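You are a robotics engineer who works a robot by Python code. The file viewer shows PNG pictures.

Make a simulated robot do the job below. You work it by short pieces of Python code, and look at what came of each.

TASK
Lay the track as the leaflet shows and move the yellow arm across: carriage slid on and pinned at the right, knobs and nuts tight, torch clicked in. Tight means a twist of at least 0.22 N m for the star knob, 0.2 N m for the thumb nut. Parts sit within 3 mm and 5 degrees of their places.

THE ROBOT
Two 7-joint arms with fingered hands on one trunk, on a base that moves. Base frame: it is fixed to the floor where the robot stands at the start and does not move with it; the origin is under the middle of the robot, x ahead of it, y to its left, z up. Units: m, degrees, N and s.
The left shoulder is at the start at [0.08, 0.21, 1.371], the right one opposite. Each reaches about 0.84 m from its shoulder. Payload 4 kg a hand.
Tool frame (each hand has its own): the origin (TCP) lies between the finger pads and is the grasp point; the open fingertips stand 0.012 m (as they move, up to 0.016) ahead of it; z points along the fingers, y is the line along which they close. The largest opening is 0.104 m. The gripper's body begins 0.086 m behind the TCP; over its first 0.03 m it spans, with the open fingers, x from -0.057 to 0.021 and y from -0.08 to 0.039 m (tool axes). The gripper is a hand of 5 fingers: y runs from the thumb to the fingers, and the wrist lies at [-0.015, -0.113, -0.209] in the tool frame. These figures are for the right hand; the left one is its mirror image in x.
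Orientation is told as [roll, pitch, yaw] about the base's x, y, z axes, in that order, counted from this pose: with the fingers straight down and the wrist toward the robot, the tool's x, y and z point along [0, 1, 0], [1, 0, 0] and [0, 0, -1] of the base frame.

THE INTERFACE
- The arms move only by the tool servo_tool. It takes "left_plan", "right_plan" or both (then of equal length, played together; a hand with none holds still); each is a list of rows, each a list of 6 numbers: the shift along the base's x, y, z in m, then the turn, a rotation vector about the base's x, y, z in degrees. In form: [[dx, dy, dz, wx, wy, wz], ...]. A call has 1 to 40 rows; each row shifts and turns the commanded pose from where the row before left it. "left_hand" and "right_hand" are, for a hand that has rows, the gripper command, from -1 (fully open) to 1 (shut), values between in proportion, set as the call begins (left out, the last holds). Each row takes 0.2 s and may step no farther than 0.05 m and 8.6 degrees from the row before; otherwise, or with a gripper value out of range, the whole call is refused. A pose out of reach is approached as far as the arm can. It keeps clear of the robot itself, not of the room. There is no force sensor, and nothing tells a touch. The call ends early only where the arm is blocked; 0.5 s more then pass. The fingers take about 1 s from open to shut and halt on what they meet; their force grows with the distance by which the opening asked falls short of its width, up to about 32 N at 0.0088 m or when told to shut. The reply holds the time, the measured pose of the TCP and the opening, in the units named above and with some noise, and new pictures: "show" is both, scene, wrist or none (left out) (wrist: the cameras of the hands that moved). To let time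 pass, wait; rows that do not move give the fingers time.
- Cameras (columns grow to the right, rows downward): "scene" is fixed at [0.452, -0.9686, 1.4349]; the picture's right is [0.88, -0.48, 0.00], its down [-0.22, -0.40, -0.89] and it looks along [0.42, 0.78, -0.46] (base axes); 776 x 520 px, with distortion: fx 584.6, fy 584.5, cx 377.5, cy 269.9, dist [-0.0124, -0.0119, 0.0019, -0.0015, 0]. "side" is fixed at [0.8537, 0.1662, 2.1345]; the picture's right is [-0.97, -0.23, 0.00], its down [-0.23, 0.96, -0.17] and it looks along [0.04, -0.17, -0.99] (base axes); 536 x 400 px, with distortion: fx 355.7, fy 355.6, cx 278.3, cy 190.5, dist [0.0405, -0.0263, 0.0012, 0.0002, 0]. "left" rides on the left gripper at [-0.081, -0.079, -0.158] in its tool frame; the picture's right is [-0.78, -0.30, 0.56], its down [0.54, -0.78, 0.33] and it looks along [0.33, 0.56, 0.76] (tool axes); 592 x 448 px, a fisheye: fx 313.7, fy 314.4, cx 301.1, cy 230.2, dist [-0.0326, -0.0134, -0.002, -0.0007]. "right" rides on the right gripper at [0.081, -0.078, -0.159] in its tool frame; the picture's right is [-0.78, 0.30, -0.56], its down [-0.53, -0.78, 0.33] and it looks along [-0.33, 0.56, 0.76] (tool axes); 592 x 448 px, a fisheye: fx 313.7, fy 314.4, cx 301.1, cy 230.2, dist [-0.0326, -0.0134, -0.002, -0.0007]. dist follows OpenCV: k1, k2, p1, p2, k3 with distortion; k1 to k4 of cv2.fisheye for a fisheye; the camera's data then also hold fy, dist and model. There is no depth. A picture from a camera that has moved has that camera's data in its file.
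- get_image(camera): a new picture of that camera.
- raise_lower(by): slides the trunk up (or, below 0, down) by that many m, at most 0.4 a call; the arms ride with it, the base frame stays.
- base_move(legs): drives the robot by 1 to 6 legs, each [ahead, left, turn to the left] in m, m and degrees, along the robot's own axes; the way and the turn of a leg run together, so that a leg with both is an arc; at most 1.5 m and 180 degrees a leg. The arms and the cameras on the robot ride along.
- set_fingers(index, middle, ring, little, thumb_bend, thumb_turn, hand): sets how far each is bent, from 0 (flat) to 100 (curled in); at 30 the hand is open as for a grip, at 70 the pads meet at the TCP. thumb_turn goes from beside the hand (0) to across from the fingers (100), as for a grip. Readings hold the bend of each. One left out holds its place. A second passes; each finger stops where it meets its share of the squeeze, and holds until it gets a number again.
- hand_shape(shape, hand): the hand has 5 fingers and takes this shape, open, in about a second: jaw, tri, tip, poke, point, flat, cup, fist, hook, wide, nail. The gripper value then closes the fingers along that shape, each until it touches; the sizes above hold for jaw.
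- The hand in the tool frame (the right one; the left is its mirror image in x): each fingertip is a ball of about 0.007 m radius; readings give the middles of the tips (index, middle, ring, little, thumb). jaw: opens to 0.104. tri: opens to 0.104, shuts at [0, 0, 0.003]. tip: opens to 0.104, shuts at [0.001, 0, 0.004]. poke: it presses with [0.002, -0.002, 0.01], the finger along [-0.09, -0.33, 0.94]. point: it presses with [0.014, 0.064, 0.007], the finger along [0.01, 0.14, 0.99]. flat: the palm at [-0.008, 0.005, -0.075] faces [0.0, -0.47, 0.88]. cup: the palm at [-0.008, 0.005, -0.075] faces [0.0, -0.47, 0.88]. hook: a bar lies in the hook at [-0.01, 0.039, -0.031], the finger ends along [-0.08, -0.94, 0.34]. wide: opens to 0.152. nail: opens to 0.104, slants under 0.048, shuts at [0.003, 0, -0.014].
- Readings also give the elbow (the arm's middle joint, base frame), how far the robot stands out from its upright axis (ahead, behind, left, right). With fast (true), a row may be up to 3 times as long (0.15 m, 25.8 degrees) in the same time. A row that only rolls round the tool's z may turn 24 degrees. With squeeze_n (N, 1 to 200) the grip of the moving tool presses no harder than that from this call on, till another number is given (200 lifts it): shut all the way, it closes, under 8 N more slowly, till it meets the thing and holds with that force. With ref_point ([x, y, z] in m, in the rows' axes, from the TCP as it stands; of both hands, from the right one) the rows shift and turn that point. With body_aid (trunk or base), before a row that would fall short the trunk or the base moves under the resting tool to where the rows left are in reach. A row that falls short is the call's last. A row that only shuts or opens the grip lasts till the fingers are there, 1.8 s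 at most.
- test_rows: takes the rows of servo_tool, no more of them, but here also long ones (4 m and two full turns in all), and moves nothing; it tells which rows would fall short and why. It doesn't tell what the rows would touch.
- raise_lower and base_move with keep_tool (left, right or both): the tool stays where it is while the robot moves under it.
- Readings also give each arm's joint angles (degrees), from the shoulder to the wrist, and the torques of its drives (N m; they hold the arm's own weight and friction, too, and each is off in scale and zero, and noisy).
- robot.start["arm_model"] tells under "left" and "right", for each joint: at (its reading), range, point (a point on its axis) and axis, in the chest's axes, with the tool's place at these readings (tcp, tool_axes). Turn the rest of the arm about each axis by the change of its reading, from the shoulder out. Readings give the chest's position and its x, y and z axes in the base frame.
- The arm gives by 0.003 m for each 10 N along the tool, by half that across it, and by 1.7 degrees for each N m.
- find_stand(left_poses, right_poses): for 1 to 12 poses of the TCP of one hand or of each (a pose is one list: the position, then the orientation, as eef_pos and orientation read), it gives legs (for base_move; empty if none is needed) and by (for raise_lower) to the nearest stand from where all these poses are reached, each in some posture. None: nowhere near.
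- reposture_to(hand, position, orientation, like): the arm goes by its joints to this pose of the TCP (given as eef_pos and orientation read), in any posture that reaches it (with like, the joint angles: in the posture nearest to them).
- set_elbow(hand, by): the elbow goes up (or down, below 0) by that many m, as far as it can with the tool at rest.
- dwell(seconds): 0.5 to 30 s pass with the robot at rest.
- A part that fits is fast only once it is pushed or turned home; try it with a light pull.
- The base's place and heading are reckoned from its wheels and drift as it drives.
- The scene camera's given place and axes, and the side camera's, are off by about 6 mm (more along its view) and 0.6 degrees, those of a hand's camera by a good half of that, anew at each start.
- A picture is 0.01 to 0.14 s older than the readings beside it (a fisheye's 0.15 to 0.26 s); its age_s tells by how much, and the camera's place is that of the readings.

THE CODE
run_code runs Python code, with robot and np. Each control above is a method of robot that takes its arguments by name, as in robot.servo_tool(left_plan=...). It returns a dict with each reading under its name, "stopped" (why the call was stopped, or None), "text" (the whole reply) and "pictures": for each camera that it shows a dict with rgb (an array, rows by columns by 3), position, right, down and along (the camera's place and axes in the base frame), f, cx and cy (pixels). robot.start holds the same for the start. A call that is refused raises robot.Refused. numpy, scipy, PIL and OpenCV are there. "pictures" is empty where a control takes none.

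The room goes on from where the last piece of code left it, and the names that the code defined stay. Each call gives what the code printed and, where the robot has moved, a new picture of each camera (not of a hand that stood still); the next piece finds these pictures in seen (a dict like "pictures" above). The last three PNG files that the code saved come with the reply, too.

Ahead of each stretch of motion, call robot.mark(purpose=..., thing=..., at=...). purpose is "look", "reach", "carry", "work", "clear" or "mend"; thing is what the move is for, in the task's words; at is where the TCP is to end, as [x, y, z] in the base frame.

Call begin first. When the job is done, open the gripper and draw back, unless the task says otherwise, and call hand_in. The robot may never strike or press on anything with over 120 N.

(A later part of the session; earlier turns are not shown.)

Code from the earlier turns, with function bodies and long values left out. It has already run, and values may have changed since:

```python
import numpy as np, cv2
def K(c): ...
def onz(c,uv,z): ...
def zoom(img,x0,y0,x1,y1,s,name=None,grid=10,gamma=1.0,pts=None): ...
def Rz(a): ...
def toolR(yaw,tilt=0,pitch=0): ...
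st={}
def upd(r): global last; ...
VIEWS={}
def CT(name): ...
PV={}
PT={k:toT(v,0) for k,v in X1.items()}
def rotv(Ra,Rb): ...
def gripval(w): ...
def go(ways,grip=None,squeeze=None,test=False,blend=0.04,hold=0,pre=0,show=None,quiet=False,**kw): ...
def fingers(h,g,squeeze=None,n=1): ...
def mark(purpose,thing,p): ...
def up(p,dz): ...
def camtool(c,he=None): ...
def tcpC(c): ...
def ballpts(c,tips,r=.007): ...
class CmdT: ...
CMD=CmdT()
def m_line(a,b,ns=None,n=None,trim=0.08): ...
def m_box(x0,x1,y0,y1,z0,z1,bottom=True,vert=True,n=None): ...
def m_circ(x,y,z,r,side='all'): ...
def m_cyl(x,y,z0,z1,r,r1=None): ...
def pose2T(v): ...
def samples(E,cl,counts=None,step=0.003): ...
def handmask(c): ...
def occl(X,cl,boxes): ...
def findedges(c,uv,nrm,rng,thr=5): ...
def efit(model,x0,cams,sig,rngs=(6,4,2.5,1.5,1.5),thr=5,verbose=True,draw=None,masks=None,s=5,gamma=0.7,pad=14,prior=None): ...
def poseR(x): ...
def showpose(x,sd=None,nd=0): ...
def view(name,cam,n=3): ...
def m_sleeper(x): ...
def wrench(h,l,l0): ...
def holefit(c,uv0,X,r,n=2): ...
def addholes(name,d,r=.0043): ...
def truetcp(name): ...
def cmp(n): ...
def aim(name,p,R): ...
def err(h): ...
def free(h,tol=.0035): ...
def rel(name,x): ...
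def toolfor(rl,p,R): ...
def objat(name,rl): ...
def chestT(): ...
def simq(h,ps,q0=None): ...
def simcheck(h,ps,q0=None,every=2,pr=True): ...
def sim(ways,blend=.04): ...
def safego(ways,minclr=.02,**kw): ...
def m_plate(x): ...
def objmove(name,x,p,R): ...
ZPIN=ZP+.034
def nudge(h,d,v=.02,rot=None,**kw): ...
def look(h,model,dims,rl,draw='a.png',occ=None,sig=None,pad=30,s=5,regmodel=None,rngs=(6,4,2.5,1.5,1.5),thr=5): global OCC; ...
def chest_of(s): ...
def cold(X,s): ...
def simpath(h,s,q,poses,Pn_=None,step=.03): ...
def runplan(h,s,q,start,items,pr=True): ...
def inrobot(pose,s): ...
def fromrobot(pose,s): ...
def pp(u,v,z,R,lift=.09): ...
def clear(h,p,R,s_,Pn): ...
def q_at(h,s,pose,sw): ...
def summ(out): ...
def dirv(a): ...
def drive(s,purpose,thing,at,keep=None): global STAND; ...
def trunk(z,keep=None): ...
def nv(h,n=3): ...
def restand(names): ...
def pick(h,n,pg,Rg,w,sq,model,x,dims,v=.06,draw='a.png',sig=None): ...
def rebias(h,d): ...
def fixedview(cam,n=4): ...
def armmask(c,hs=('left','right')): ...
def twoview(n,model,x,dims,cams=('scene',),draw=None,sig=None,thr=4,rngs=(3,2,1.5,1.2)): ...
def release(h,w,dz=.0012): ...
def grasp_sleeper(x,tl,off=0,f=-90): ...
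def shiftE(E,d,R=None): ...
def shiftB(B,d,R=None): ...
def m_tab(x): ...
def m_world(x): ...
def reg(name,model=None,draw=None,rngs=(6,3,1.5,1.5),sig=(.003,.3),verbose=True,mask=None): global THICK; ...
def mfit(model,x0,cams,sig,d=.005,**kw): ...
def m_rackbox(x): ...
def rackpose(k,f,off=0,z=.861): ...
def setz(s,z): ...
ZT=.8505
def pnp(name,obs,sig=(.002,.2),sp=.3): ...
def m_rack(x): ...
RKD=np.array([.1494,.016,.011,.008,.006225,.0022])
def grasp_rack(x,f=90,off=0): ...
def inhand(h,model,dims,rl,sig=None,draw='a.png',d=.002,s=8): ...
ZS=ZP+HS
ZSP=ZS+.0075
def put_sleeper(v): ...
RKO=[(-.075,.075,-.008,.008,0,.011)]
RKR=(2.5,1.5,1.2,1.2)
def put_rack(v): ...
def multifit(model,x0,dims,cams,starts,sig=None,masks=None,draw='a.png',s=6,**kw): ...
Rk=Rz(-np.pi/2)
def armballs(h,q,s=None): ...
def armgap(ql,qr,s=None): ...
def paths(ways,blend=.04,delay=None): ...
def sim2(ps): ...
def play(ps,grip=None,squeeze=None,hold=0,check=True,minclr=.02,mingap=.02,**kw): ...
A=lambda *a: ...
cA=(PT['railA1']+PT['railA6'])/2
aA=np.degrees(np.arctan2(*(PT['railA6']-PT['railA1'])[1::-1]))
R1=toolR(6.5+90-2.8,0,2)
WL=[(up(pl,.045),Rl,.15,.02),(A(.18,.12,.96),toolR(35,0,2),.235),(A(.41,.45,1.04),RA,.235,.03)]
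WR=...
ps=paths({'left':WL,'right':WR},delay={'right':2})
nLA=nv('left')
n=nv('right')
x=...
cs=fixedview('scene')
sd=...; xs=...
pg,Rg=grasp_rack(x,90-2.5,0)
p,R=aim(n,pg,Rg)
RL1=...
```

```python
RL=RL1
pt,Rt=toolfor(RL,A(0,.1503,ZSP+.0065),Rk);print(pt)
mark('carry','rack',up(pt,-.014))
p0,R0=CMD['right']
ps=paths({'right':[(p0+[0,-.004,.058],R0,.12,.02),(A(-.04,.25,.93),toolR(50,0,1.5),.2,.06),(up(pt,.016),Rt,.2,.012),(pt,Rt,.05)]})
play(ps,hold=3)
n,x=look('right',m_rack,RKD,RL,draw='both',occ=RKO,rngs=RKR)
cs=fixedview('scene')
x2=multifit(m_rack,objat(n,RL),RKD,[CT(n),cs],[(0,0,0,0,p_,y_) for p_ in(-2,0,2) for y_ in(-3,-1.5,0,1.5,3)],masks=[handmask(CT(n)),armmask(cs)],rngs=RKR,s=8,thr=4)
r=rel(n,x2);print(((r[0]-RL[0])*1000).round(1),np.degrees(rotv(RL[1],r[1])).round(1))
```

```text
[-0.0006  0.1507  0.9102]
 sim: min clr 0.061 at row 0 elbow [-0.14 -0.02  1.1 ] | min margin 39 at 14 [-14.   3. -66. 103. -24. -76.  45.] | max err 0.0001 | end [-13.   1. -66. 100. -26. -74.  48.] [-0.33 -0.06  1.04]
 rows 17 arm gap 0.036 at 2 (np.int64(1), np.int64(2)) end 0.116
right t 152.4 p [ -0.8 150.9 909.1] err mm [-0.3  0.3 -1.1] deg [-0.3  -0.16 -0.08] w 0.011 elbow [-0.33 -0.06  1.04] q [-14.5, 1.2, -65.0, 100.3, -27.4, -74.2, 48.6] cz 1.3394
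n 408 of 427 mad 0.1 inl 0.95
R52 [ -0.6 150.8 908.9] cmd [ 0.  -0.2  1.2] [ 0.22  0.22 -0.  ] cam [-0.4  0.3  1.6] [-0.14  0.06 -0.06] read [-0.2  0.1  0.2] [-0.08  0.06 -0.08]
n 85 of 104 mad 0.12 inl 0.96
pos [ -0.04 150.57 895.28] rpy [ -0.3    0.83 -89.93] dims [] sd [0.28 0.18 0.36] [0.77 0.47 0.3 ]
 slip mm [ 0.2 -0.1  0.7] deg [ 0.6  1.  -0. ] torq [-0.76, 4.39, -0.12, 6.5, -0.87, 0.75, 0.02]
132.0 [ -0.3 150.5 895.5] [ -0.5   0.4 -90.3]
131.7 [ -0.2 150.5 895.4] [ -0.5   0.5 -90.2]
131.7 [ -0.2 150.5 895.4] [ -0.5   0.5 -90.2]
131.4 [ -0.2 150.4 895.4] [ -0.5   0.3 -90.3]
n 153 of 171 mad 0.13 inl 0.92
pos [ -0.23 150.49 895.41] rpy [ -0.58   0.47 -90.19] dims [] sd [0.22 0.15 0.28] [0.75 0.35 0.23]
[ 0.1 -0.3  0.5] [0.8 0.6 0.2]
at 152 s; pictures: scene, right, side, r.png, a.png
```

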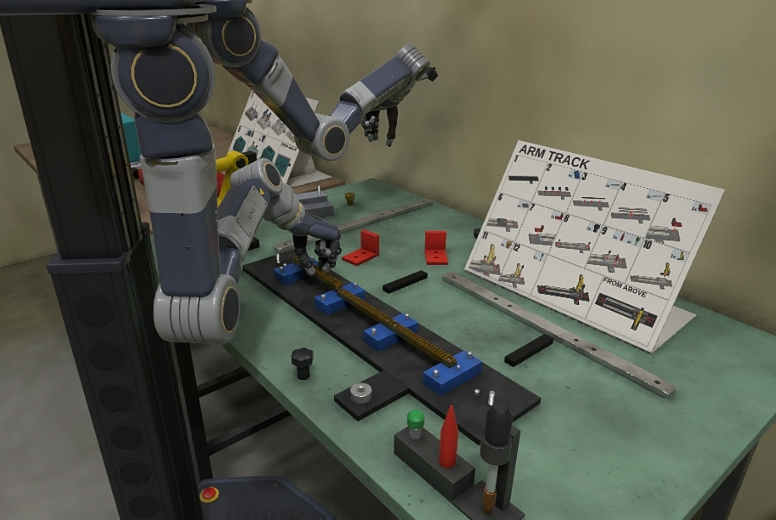

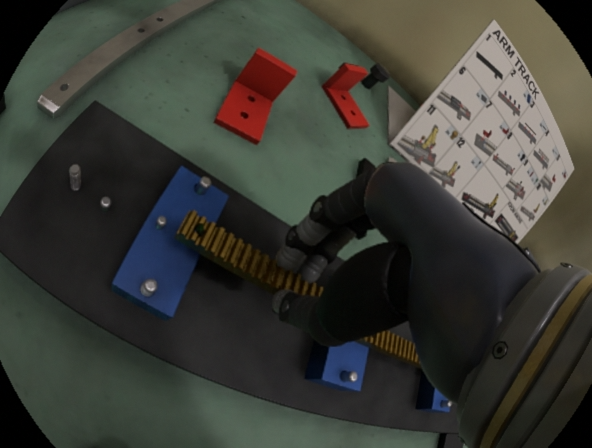

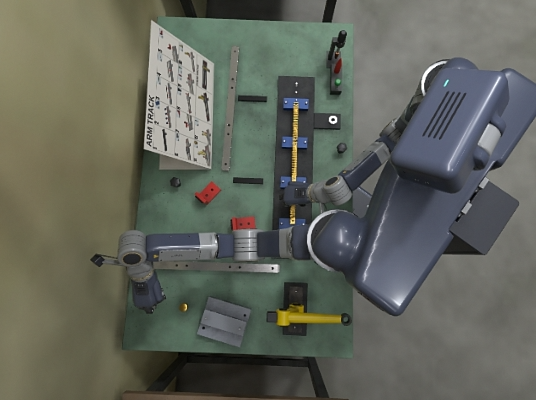

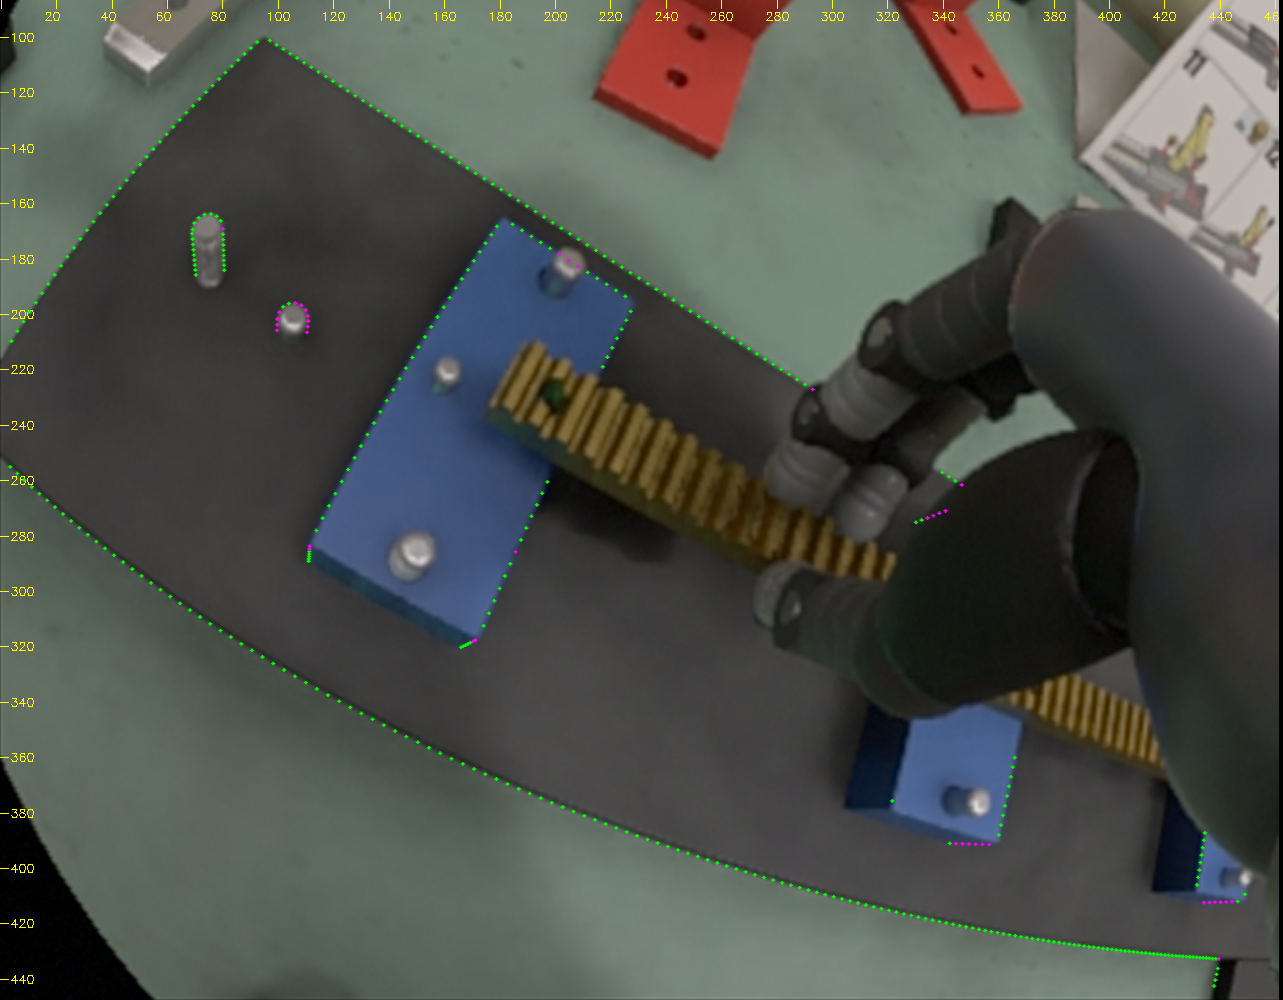

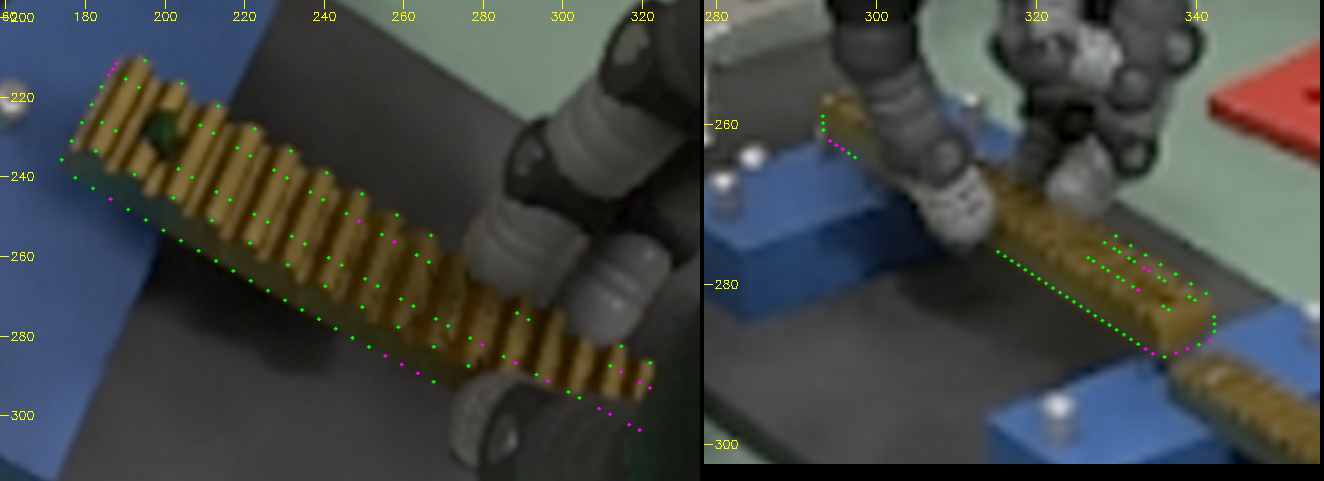

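```python
RL=rel(n,x2);p,R=CMD['right']
go({'right':[(p+[.0001,-.0004,-.003],R,.03,.002),(p+[.0001,-.0004,-.008],R,.015)]},hold=3)
n,x=look('right',m_rack,RKD,RL,draw=None,occ=RKO,rngs=RKR)
cs=fixedview('scene')
x2=multifit(m_rack,x,RKD,[CT(n),cs],[(0,0,0,0,p_,y_) for p_ in(-2,0,2) for y_ in(-1.5,0,1.5)],masks=[handmask(CT(n)),armmask(cs)],rngs=RKR,s=8,thr=4)
```

```text
right t 153.7 p [  0.4 150.  901.4] err mm [ 0.9 -0.3 -0.8] deg [-0.3  -0.16  0.02] w 0.011 elbow [-0.34 -0.06  1.04] q [-14.1, 0.3, -64.6, 99.2, -28.0, -72.5, 48.4] cz 1.3394
n 405 of 419 mad 0.09 inl 0.96
R53 [ -0.5 150.4 901.8] cmd [ 0.  -0.2  0.4] [ 0.25  0.23 -0.05] cam [ 0.1 -1.   2. ] [-0.18 -0.11 -0.07] read [ 0.9 -0.5 -0.4] [-0.05  0.07 -0.02]
n 91 of 104 mad 0.16 inl 0.97
pos [  0.06 150.65 888.23] rpy [  0.07   0.33 -89.99] dims [] sd [0.27 0.16 0.35] [0.77 0.45 0.27]
 slip mm [0.5 0.2 0. ] deg [-0.6 -0.1 -0.2] torq [-0.66, 4.06, -0.25, 6.43, -0.8, 0.77, 0.03]
136.1 [  0.2 150.7 888. ] [  0.2   0.6 -89.9]
136.1 [  0.2 150.7 888. ] [  0.2   0.6 -89.9]
136.1 [  0.2 150.7 888. ] [  0.2   0.6 -89.9]
136.1 [  0.2 150.7 888. ] [  0.2   0.6 -89.9]
n 149 of 173 mad 0.15 inl 0.95
pos [  0.17 150.66 887.97] rpy [  0.16   0.57 -89.9 ] dims [] sd [0.22 0.14 0.27] [0.76 0.32 0.22]
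at 154 s; pictures: scene, right, side, a.png
```

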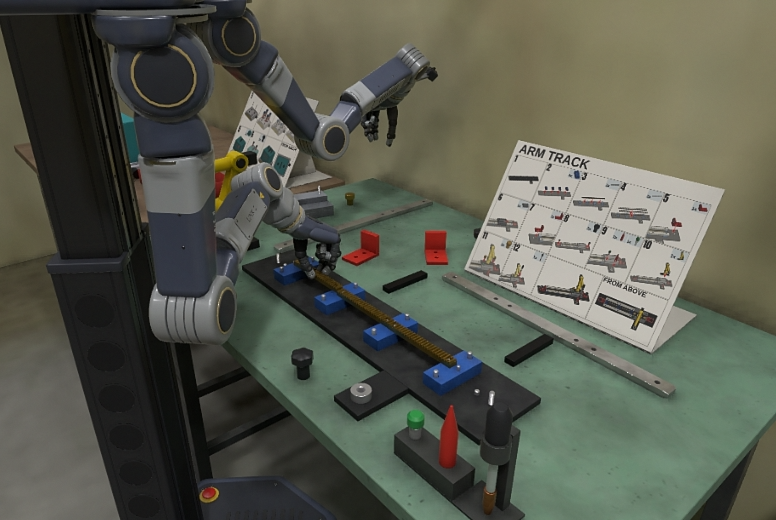

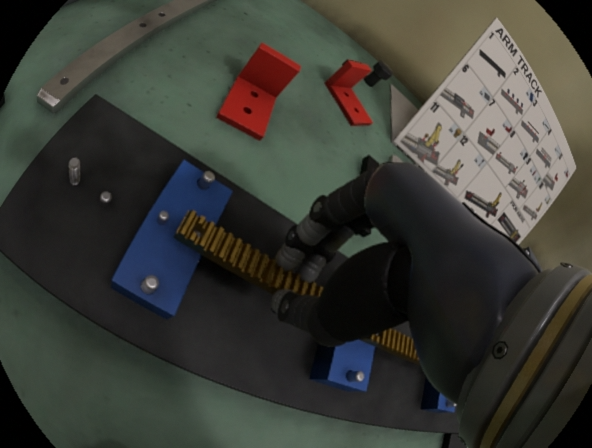

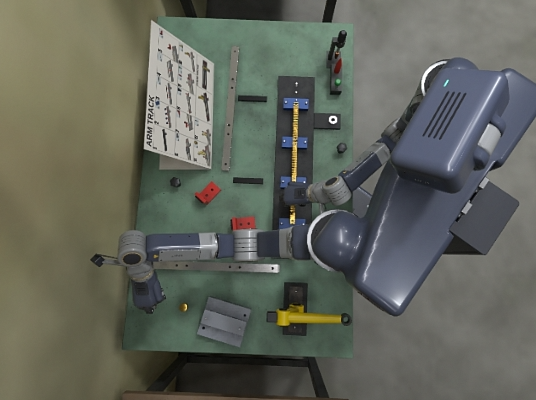

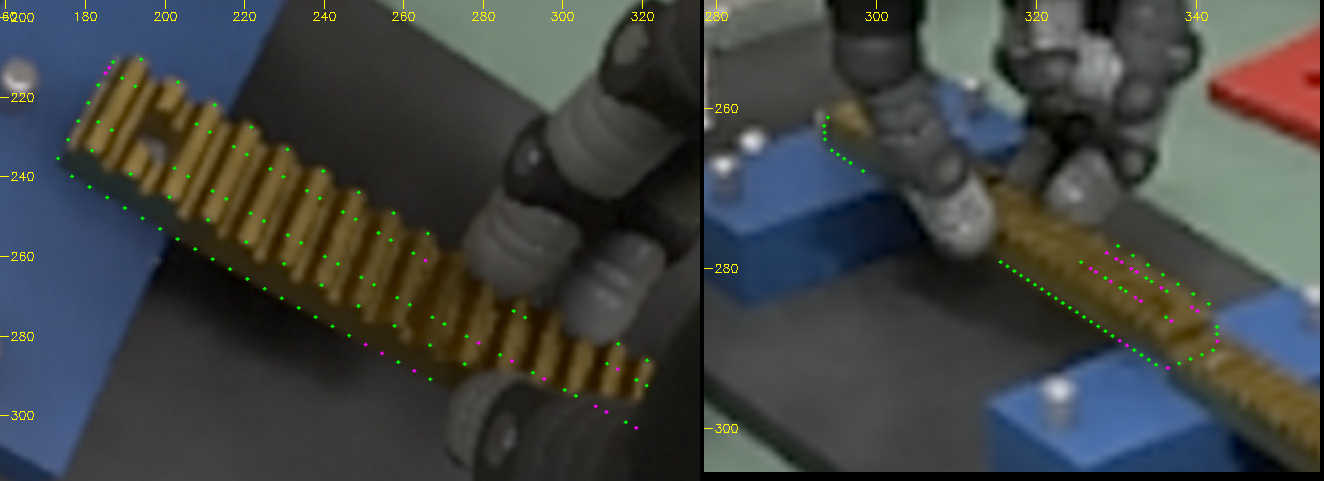

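```python
RL=rel(n,x2)
nudge('right',[0,-.1,-6.0],v=.02,hold=2)
n,x=look('right',m_rack,RKD,RL,draw='a.png',occ=RKO,rngs=RKR)
if x[2]<ZS+.0012:
    mark('clear','rack',up(CMD['right'][0],.04))
    release('right',.034);put_rack(.15);print('released')
c=VIEWS[nLA];zoom(c['rgb'],330,290,545,420,6,'b.png',20)
zoom(VIEWS[n]['rgb'],25,0,215,125,7,'c.png',20)
```

```text
right t 154.6 p [ -1.7 149.9 896. ] err mm [-1.2 -0.2 -0.2] deg [-0.3  -0.26  0.02] w 0.0111 elbow [-0.34 -0.06  1.04] q [-13.9, -0.5, -64.2, 98.5, -28.6, -71.1, 48.2] cz 1.3394
n 398 of 409 mad 0.08 inl 0.97
R54 [ -0.7 150.3 896.8] cmd [ 0.2 -0.1 -0.6] [ 0.17  0.37 -0.11] cam [-0.6  1.1  0.8] [-0.06  0.05 -0.03] read [-1.  -0.3 -0.8] [-0.13  0.11 -0.08]
n 87 of 103 mad 0.11 inl 0.99
pos [  0.05 150.57 883.47] rpy [  0.82   0.3  -89.83] dims [] sd [0.27 0.16 0.36] [0.74 0.44 0.27]
 slip mm [ 0.1  0.1 -0.5] deg [-0.5 -0.3 -0. ] torq [-0.53, 3.04, -0.22, 5.43, -0.55, 0.29, -0.06]
released
at 156 s; pictures: scene, right, side, a.png, b.png, c.png
```

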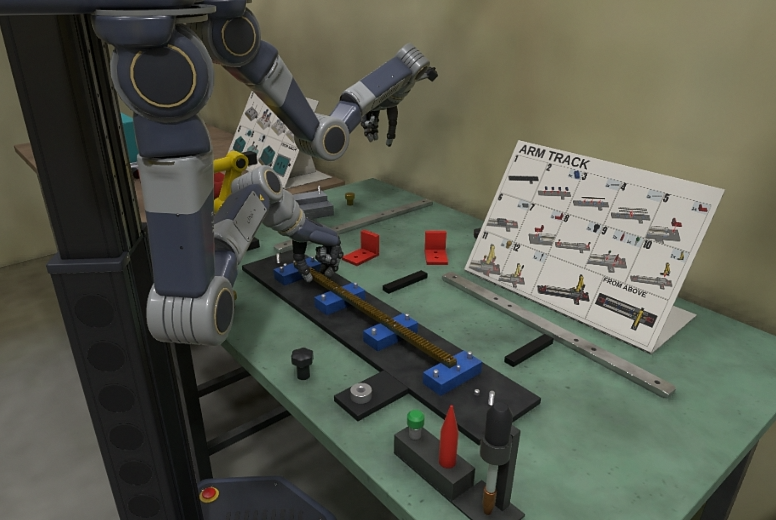

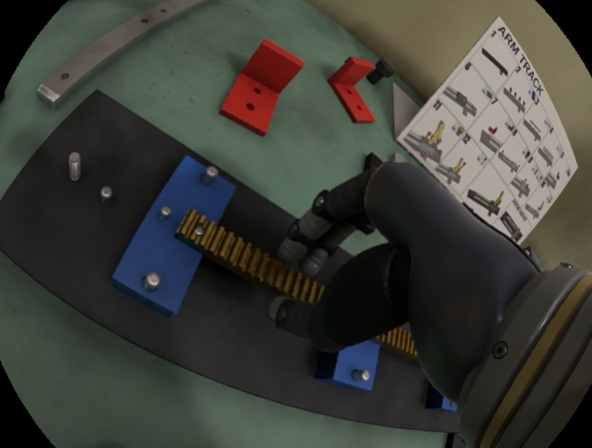

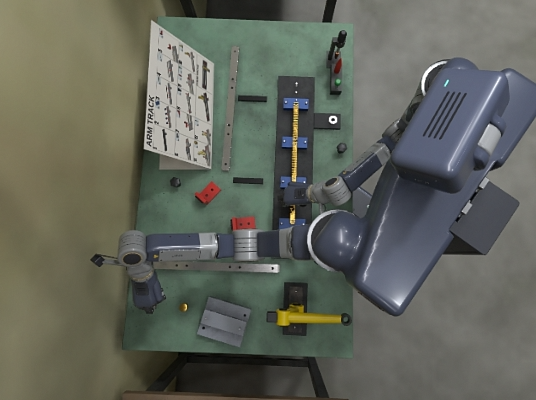

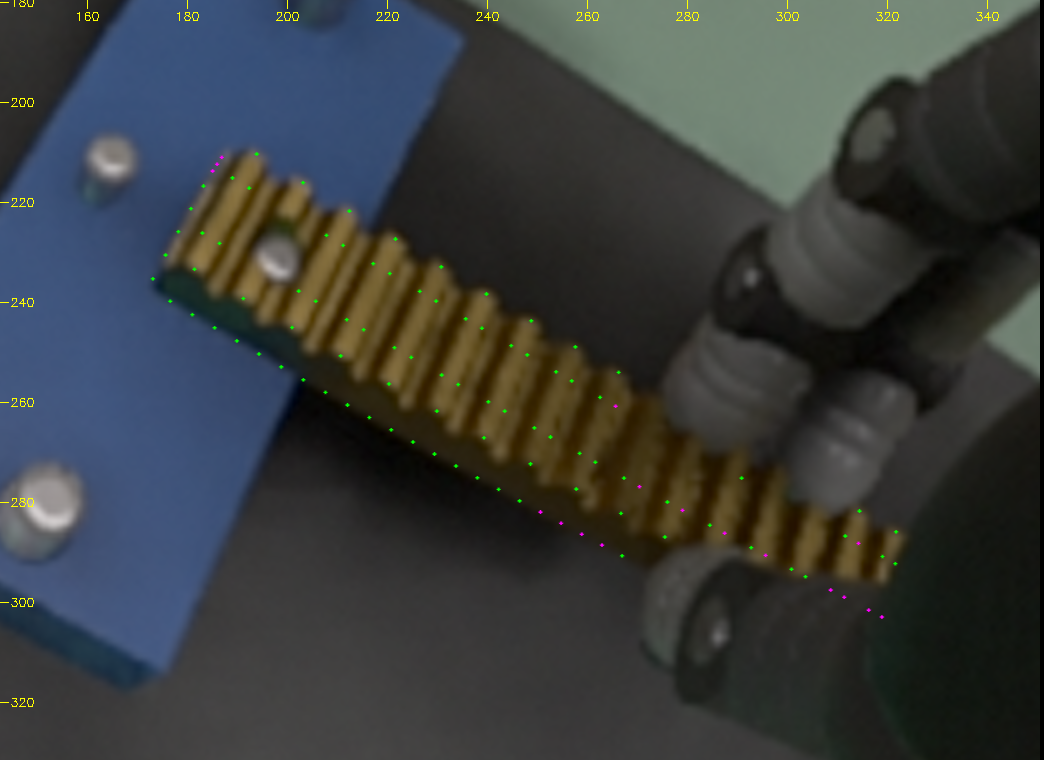

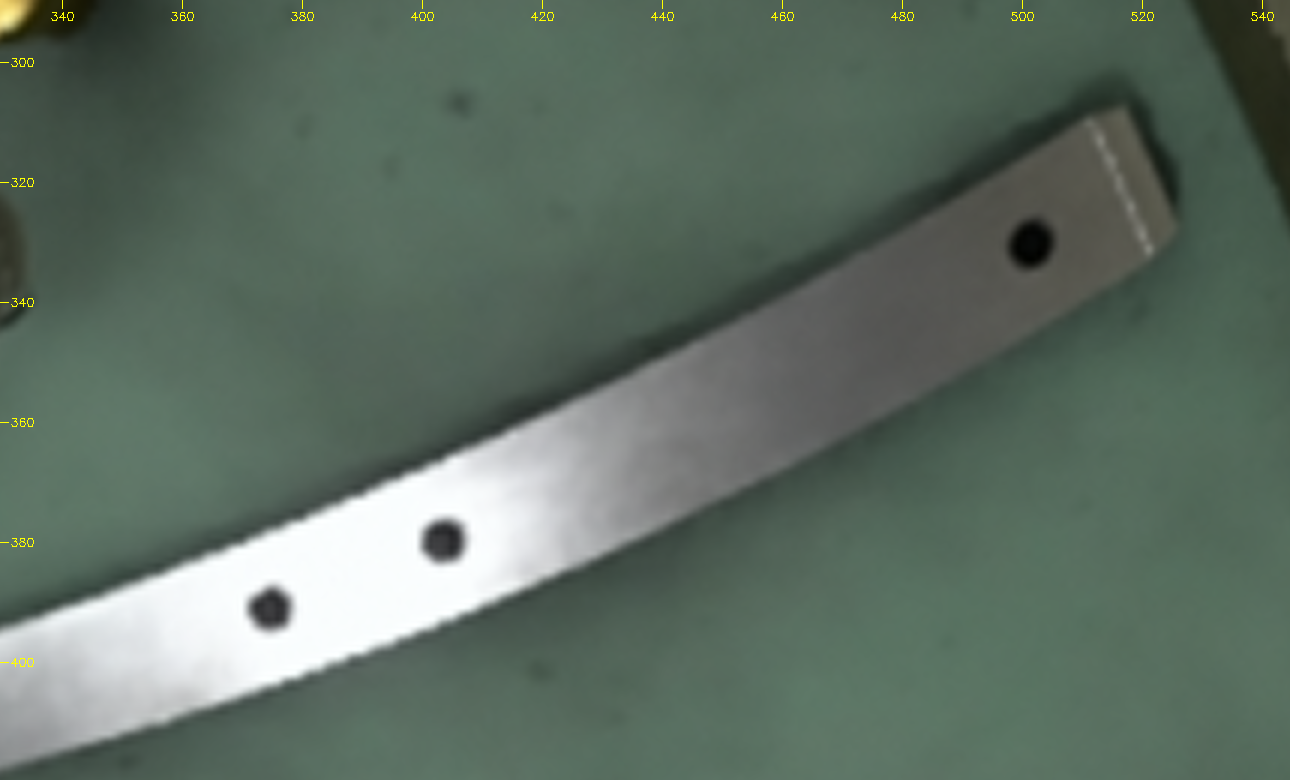

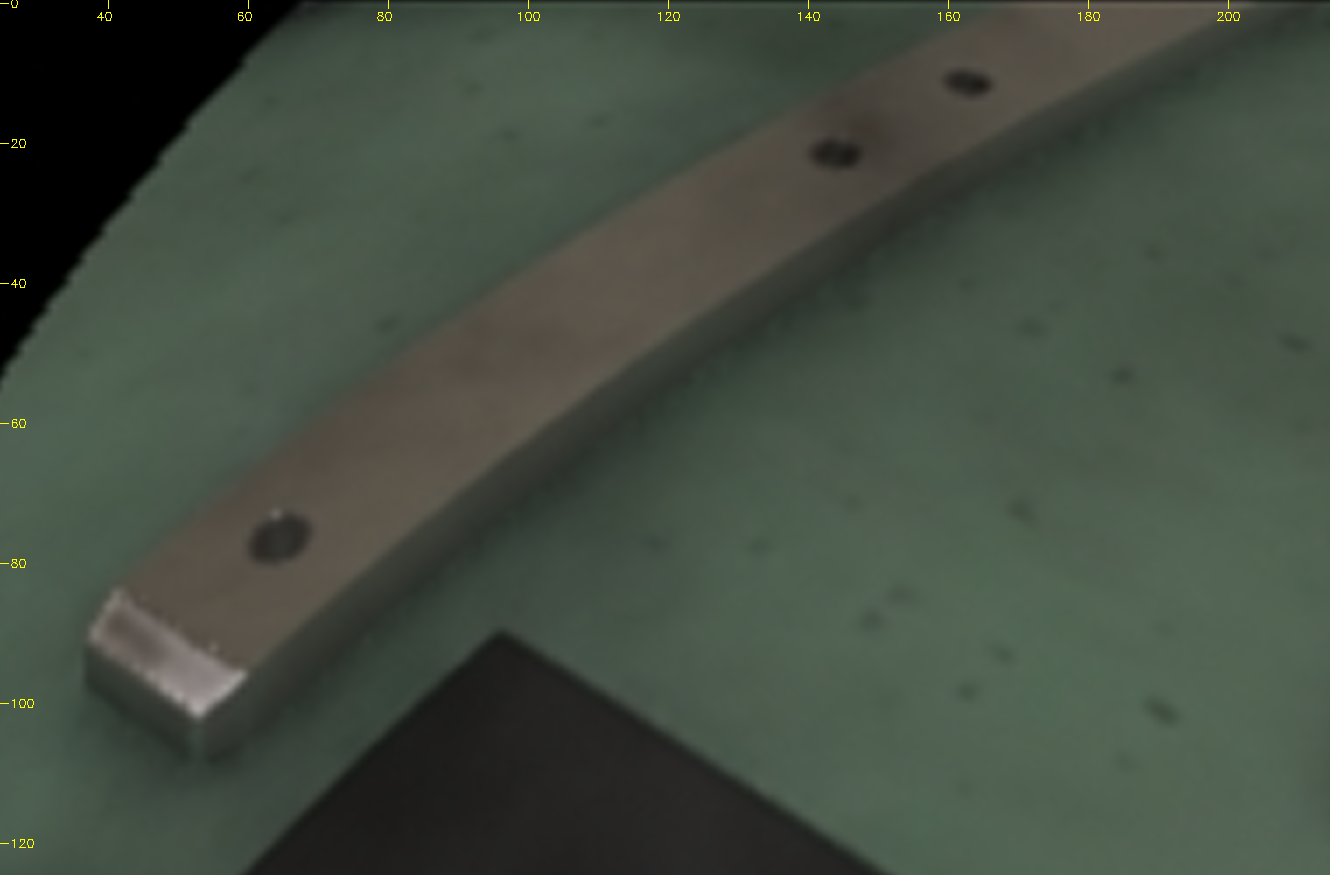

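```python
def m_rail(x):
    Lf,L,W,H,hr,h1,h2,h3=x[6:14];ex,ey,ez=np.eye(3);E=[]
    for s in(-1,1):
        E.append(m_line([-Lf/2,s*W/2,H],[Lf/2,s*W/2,H],[ez,s*ey]));E.append(m_line([-Lf/2,s*W/2,0],[Lf/2,s*W/2,0],[-ez,s*ey]))
        E.append(m_line([s*Lf/2,-W/2,H],[s*Lf/2,W/2,H],None,n=5,trim=.2))
        for hx in(h1,h2,h3): E+=m_circ(s*hx,0,H,hr)
    return x[:3],poseR(x),E,[(-L/2,L/2,-W/2,W/2,0,H)]
RLD=np.array([.490,.502,.028,.012,.0043,.075,.1105,.225])
THICK=.012
x0=np.r_[cA[0],cA[1],ZT,0,0,np.radians(aA),RLD]
# left view first: shift the camera to the rail's known holes
xl,sd=mfit(m_rail,x0,[CT(nLA)],[.005]*3+[0,.01,.02]+[0]*8,d=.003,draw='a.png',s=4);showpose(xl,sd)
xr,sd=efit(m_rail,x0,[CT(k) for k in('R52','R54')]+[CT(nLA),fixedview('scene')],[.003,.003,0,0,0,.02]+[.004,0,.002,.002,.001,0,.001,0],cadj=(.002,.2),draw='b.png',s=4,masks=[handmask(CT(k)) for k in('R52','R54',nLA)]+[armmask(fixedview('scene'))]);showpose(xr,sd);print(LASTADJ.round(4))
```

```text
n 427 of 432 mad 0.1 inl 0.98
pos [284.51 380.07 850.4 ] rpy [ 0.   -0.07  0.36] dims [490.  502.   28.   12.    4.3  75.  110.5 225. ] sd [0.19 0.05 0.4 ] [0.   0.12 0.02]
n 822 of 863 mad 0.07 inl 1.0
pos [288.47 384.35 850.5 ] rpy [0.   0.   0.18] dims [490.   502.    29.23   0.14   4.3   75.   110.5  225.  ] sd [3.   1.28 0.  ] [0.   0.   0.12]
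[[ 0.     -0.002  -0.0019 -0.0023  0.0011 -0.001 ]
 [ 0.     -0.0022 -0.002  -0.0024  0.0015 -0.0015]
 [-0.      0.0023  0.0004  0.0024  0.0007 -0.0032]
 [-0.      0.0002  0.0004  0.0018 -0.0002  0.0001]]
at 156 s; pictures: a.png, b.png
```

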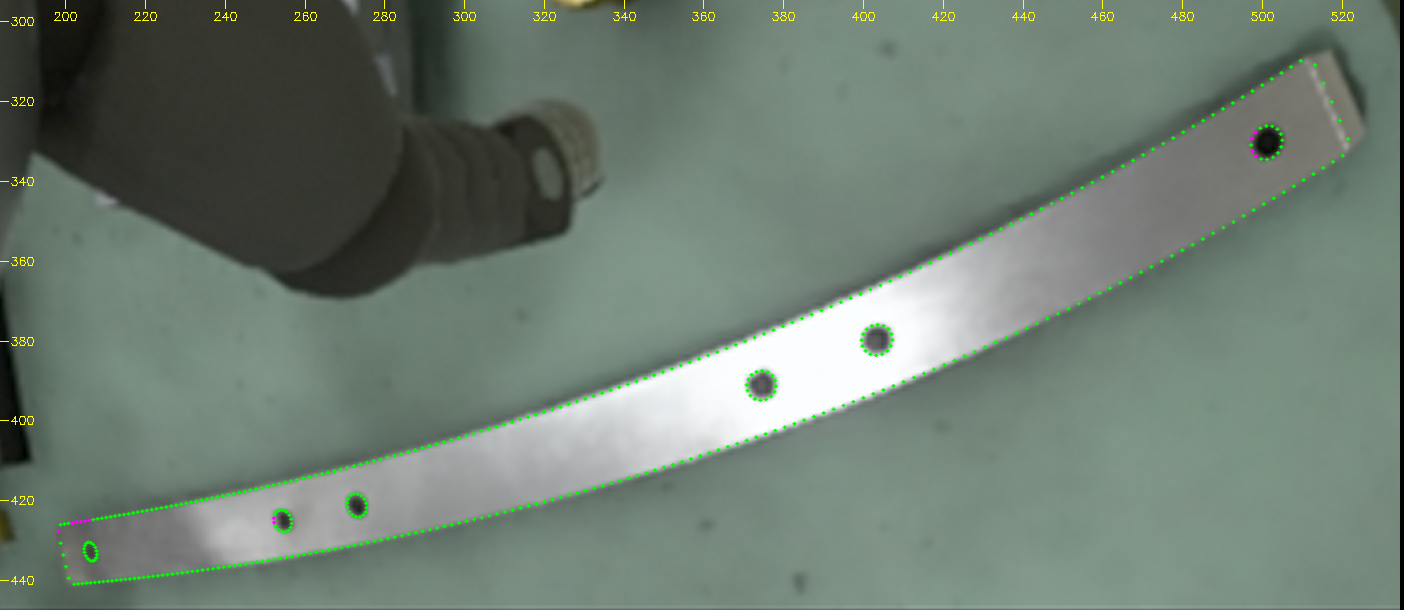

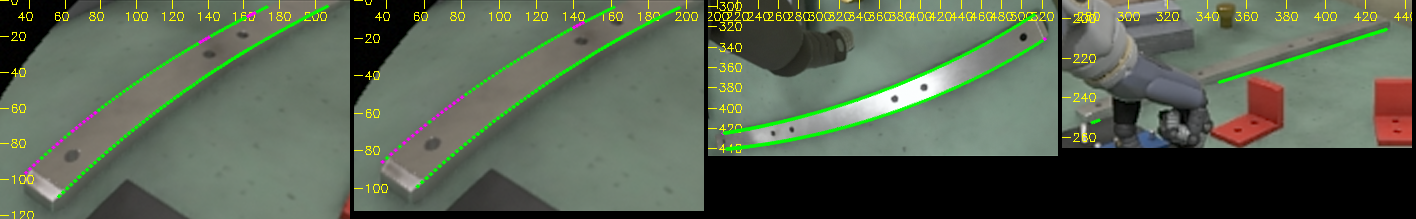

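```python
cB=(PT['railB1']+PT['railB6'])/2;aB=np.degrees(np.arctan2(*(PT['railB6']-PT['railB1'])[1::-1]));print(cB,aB)
RB=toolR(aB+90-1.8,0,2);p0,R0=CMD['right']
mark('reach','rail',A(cB[0],cB[1],ZT+.011))
ps=paths({'right':[(up(p0,.05),R0,.15,.025),(A(cB[0]-.004,cB[1]+.01,.935),RB,.235,.03),(A(cB[0],cB[1],.897),RB,.1)]})
play(ps,grip={'right':gripval(.046)},hold=3)
n=nv('right');OCC=[];THICK=.012
x,sd=mfit(m_rail,np.r_[cB[0],cB[1],ZT,0,0,np.radians(aB),RLD],[CT(n)],[.005]*3+[0,.005,.02]+[0]*8,d=.003,draw='a.png',s=4);showpose(x[:6],sd);cmp(n)
```

```text
[ 0.2469 -0.2135  0.8624] -91.1067195704865
 sim: min clr 0.059 at row 13 elbow [-0.17 -0.18  1.12] | min margin 35 at 1 [-16.   6. -65. 104. -23. -80.  48.] | max err 0.0001 | end [  3.  45. -41.  46.  34. -45. -10.] [-0.17 -0.18  1.12]
 rows 14 arm gap 0.093 at 2 (np.int64(1), np.int64(5)) end 0.27
right t 159.1 p [ 246.9 -213.1  895.9] err mm [-0.   0.4 -1.1] deg [ 0.29 -0.12 -0.05] w 0.0457 elbow [-0.17 -0.18  1.11] q [4.0, 44.1, -41.9, 47.7, 33.7, -45.3, -8.9] cz 1.3404
n 346 of 362 mad 0.12 inl 0.95
pos [ 245.48 -214.09  851.46] rpy [  0.    -0.14 -91.16] dims [] sd [0.21 0.14 0.5 ] [0.   0.14 0.06]
R55 [ 246.3 -213.6  896.9] cmd [0.6 0.1 0.1] [-0.21 -0.   -0.01] cam [-0.  0.  0.] [ 0. -0. -0.] read [ 0.6  0.5 -1. ] [ 0.09 -0.12 -0.05]
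at 159 s; pictures: scene, right, side, a.png
```

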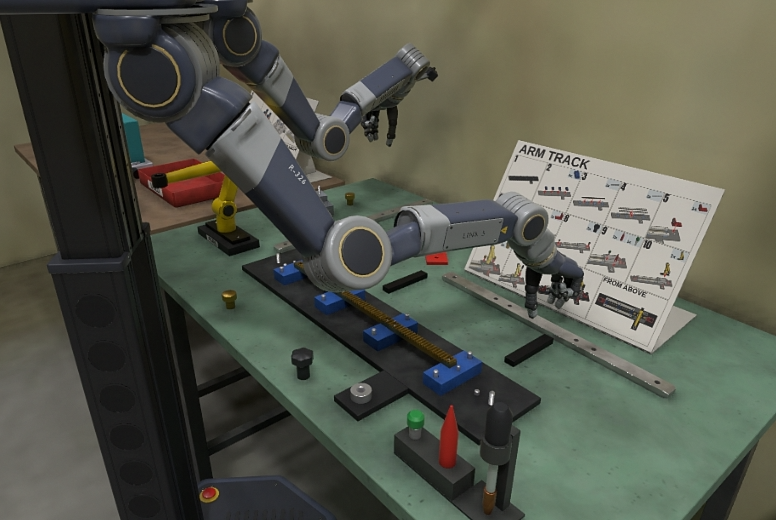

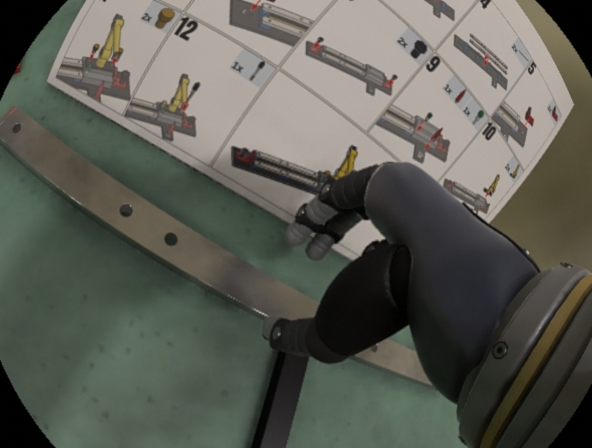

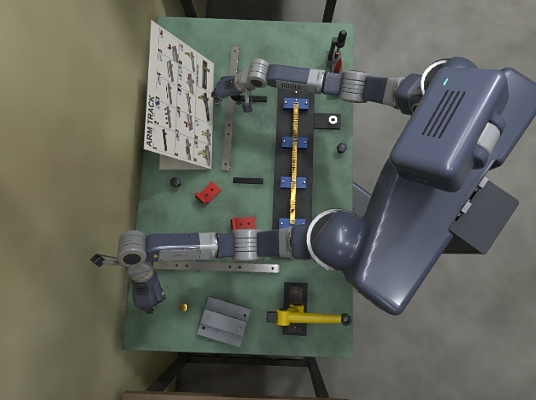

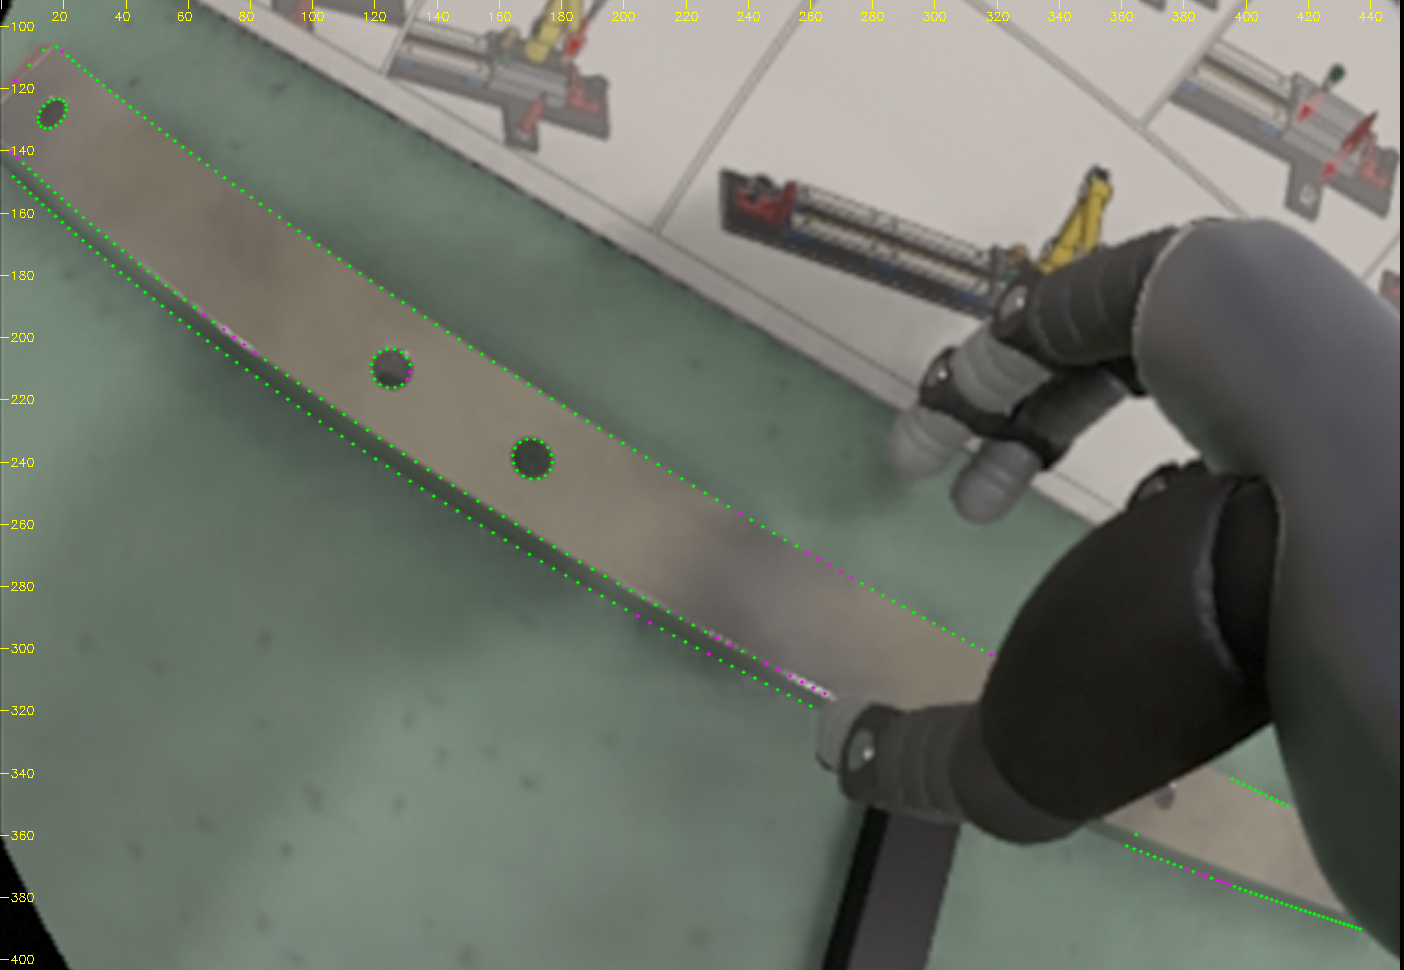

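```python
THICK=.012
a=np.degrees(x[5]);Rg=toolR(a+90-2.3,0,2);pg=np.r_[x[:2],x[2]+.011]+.0006*dirv(a)
p,R=aim(n,pg,Rg);print(p);p[2]=min(max(p[2],ZT+.0105),ZT+.0118)
go({'right':[(up(p,.018),R,.08,.01),(p,R,.05)]},hold=1)
log0=dict(st)
if free('right'):
    fingers('right',1,26)
    m=nv('right');PV[m]=PV.get(n,np.zeros(6)).copy()
    xx=multifit(m_rail,x,RLD,[CT(m)],[(a_,b,0,0,0,0) for a_ in(-2,0,2) for b in(-2,0,2)],sig=[.002]*3+[.01,.01,.02],s=4)
    RLB=rel(m,xx);print(RLB)
```

```text
[ 0.2461 -0.2146  0.8625]
right t 160.2 p [ 244.4 -215.2  863.3] err mm [-1.6 -0.6  1. ] deg [ 0.08 -0.39  0.09] w 0.0461 elbow [-0.18 -0.18  1.11] q [2.0, 43.5, -41.4, 41.4, 34.7, -39.3, -11.0] cz 1.3405
right t 162.1 p [ 246.5 -214.3  862.9] err mm [0.5 0.2 0.6] deg [ 0.08 -0.39  0.09] w 0.0212 elbow [-0.17 -0.18  1.11] q [2.0, 43.5, -41.4, 41.3, 34.8, -39.2, -11.1] cz 1.3404
[63.0, 62.0, 98.0, 99.0, 60.0, 100.0] [[0.0097, 0.017, 0.0039], [-0.009, 0.018, 0.0038], [-0.0248, -0.0067, -0.0602], [-0.035, -0.0076, -0.0653], [-0.0004, -0.0202, 0.0036]]
261.2 [ 246.7 -213.9  850.3] [  0.5   0.1 -91. ]
261.2 [ 246.7 -213.8  850.3] [  0.5   0.  -91. ]
261.2 [ 246.7 -213.9  850.3] [  0.5   0.1 -91. ]
261.2 [ 246.7 -213.9  850.3] [  0.5   0.  -91. ]
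n 298 of 313 mad 0.12 inl 0.97
pos [ 246.73 -213.85  850.25] rpy [  0.65   0.05 -91.  ] dims [] sd [0.12 0.11 0.19] [0.26 0.08 0.04]
(array([0.    , 0.0003, 0.0131]), array([[-0.9992,  0.0392, -0.0037],
       [ 0.039 ,  0.9988,  0.0291],
       [ 0.0048,  0.029 , -0.9996]]))
at 162 s; pictures: scene, right, side, a.png
```

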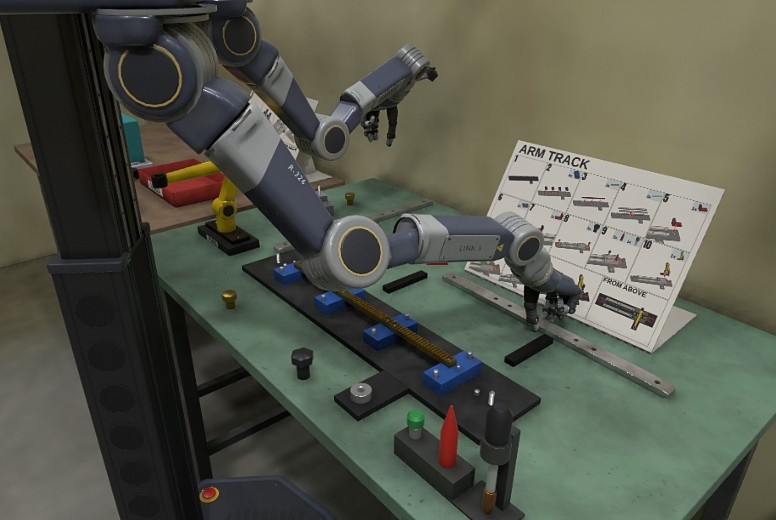

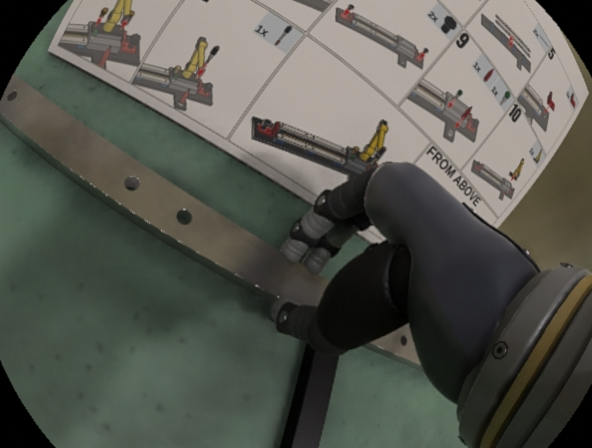

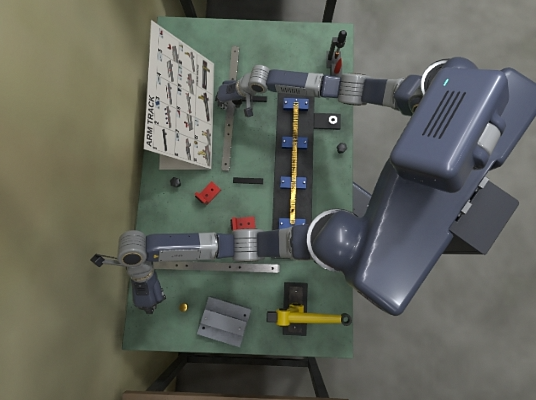

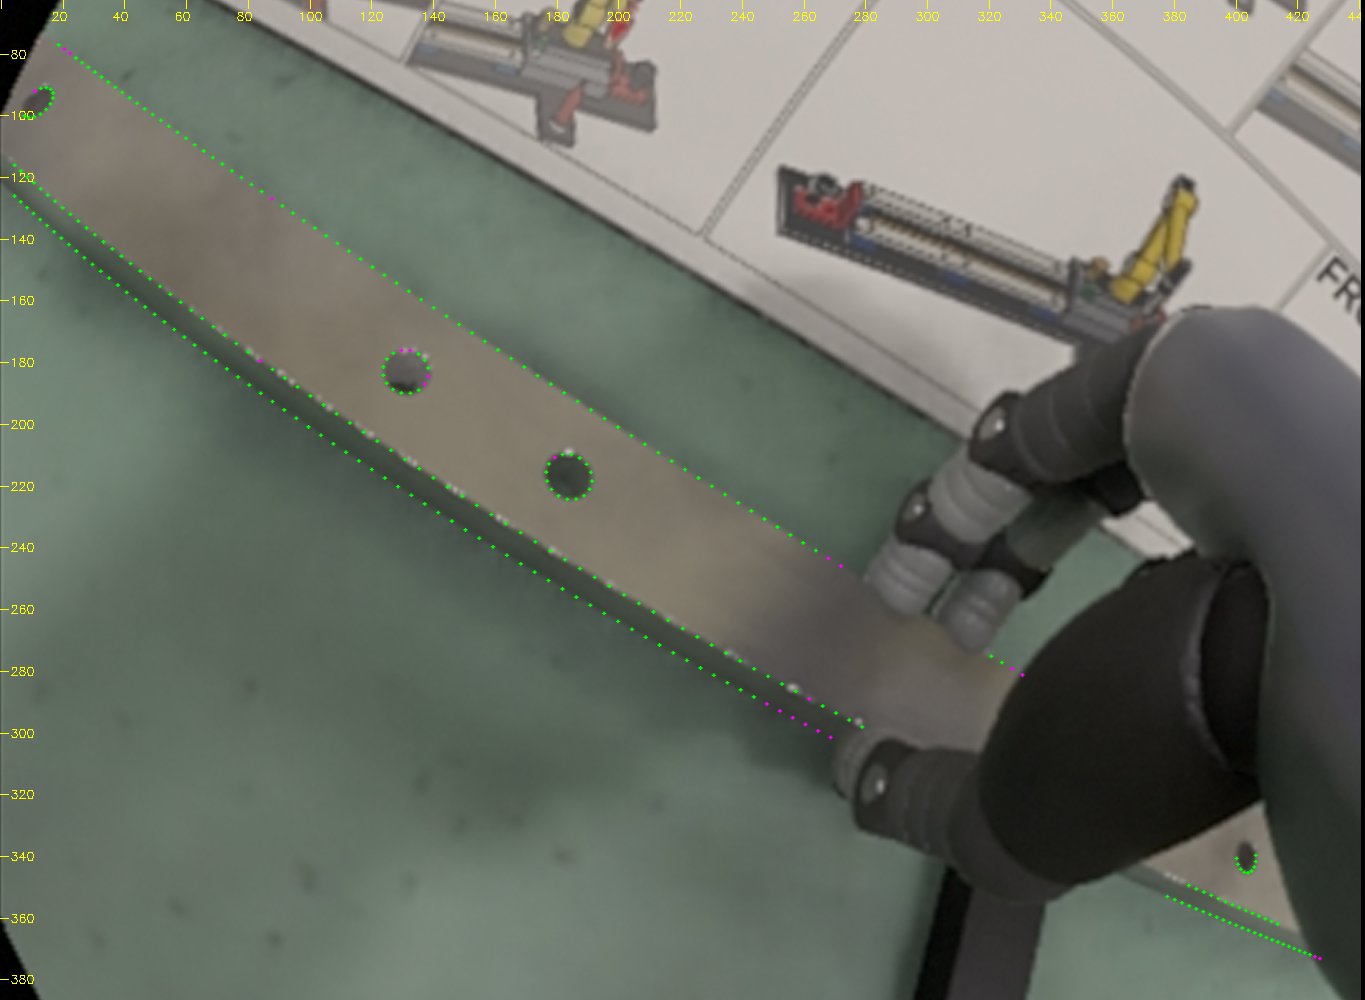

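```python
RL=RLB;Ry_=Rz(-np.pi/2)
pt,Rt=toolfor(RL,A(.038,0,ZPIN+.012),Ry_);print(pt)
mark('carry','rail',up(pt,-.023))
p0,R0=CMD['right']
go({'right':[(up(p0,.006),R0,.03,.003),(up(p0,.045),R0,.08)]},hold=2)
print(wrench('right',st,log0)[:2])
m=nv('right');PV[m]=PV.get(n,np.zeros(6)).copy()
xx=multifit(m_rail,objat(m,RL),RLD,[CT(m)],[(0,0,0,0,p_,y_) for p_ in(-2,-1,0,1,2) for y_ in(-1,0,1)],sig=[.002]*3+[.03,.03,.03],s=4)
r=rel(m,xx);print(((r[0]-RL[0])*1000).round(1),np.degrees(rotv(RL[1],r[1])).round(2))
```

```text
[0.0374 0.     0.9196]
right t 163.5 p [ 244.5 -212.7  906. ] err mm [-1.6  1.8 -1.3] deg [ 0.09 -0.29  0.09] w 0.02 elbow [-0.18 -0.18  1.11] q [4.4, 43.6, -41.2, 50.5, 31.6, -47.4, -7.3] cz 1.3402
(array([ 2.6964, -0.0623, -8.8293]), array([0.009 , 0.2711, 0.0135]))
268.3 [ 246.6 -211.6  893. ] [  0.7   0.7 -92.2]
267.3 [ 246.6 -211.6  893. ] [  0.7   0.7 -92.2]
267.3 [ 246.6 -211.6  893. ] [  0.7   0.7 -92.2]
267.3 [ 246.6 -211.6  893. ] [  0.7   0.7 -92.2]
n 298 of 324 mad 0.12 inl 0.96
pos [ 246.57 -211.6   893.  ] rpy [  0.7    0.74 -92.21] dims [] sd [0.12 0.12 0.19] [0.29 0.08 0.04]
[ 0.6 -0.4  1. ] [-0.1   0.56  1.08]
at 164 s; pictures: scene, right, side, a.png
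```

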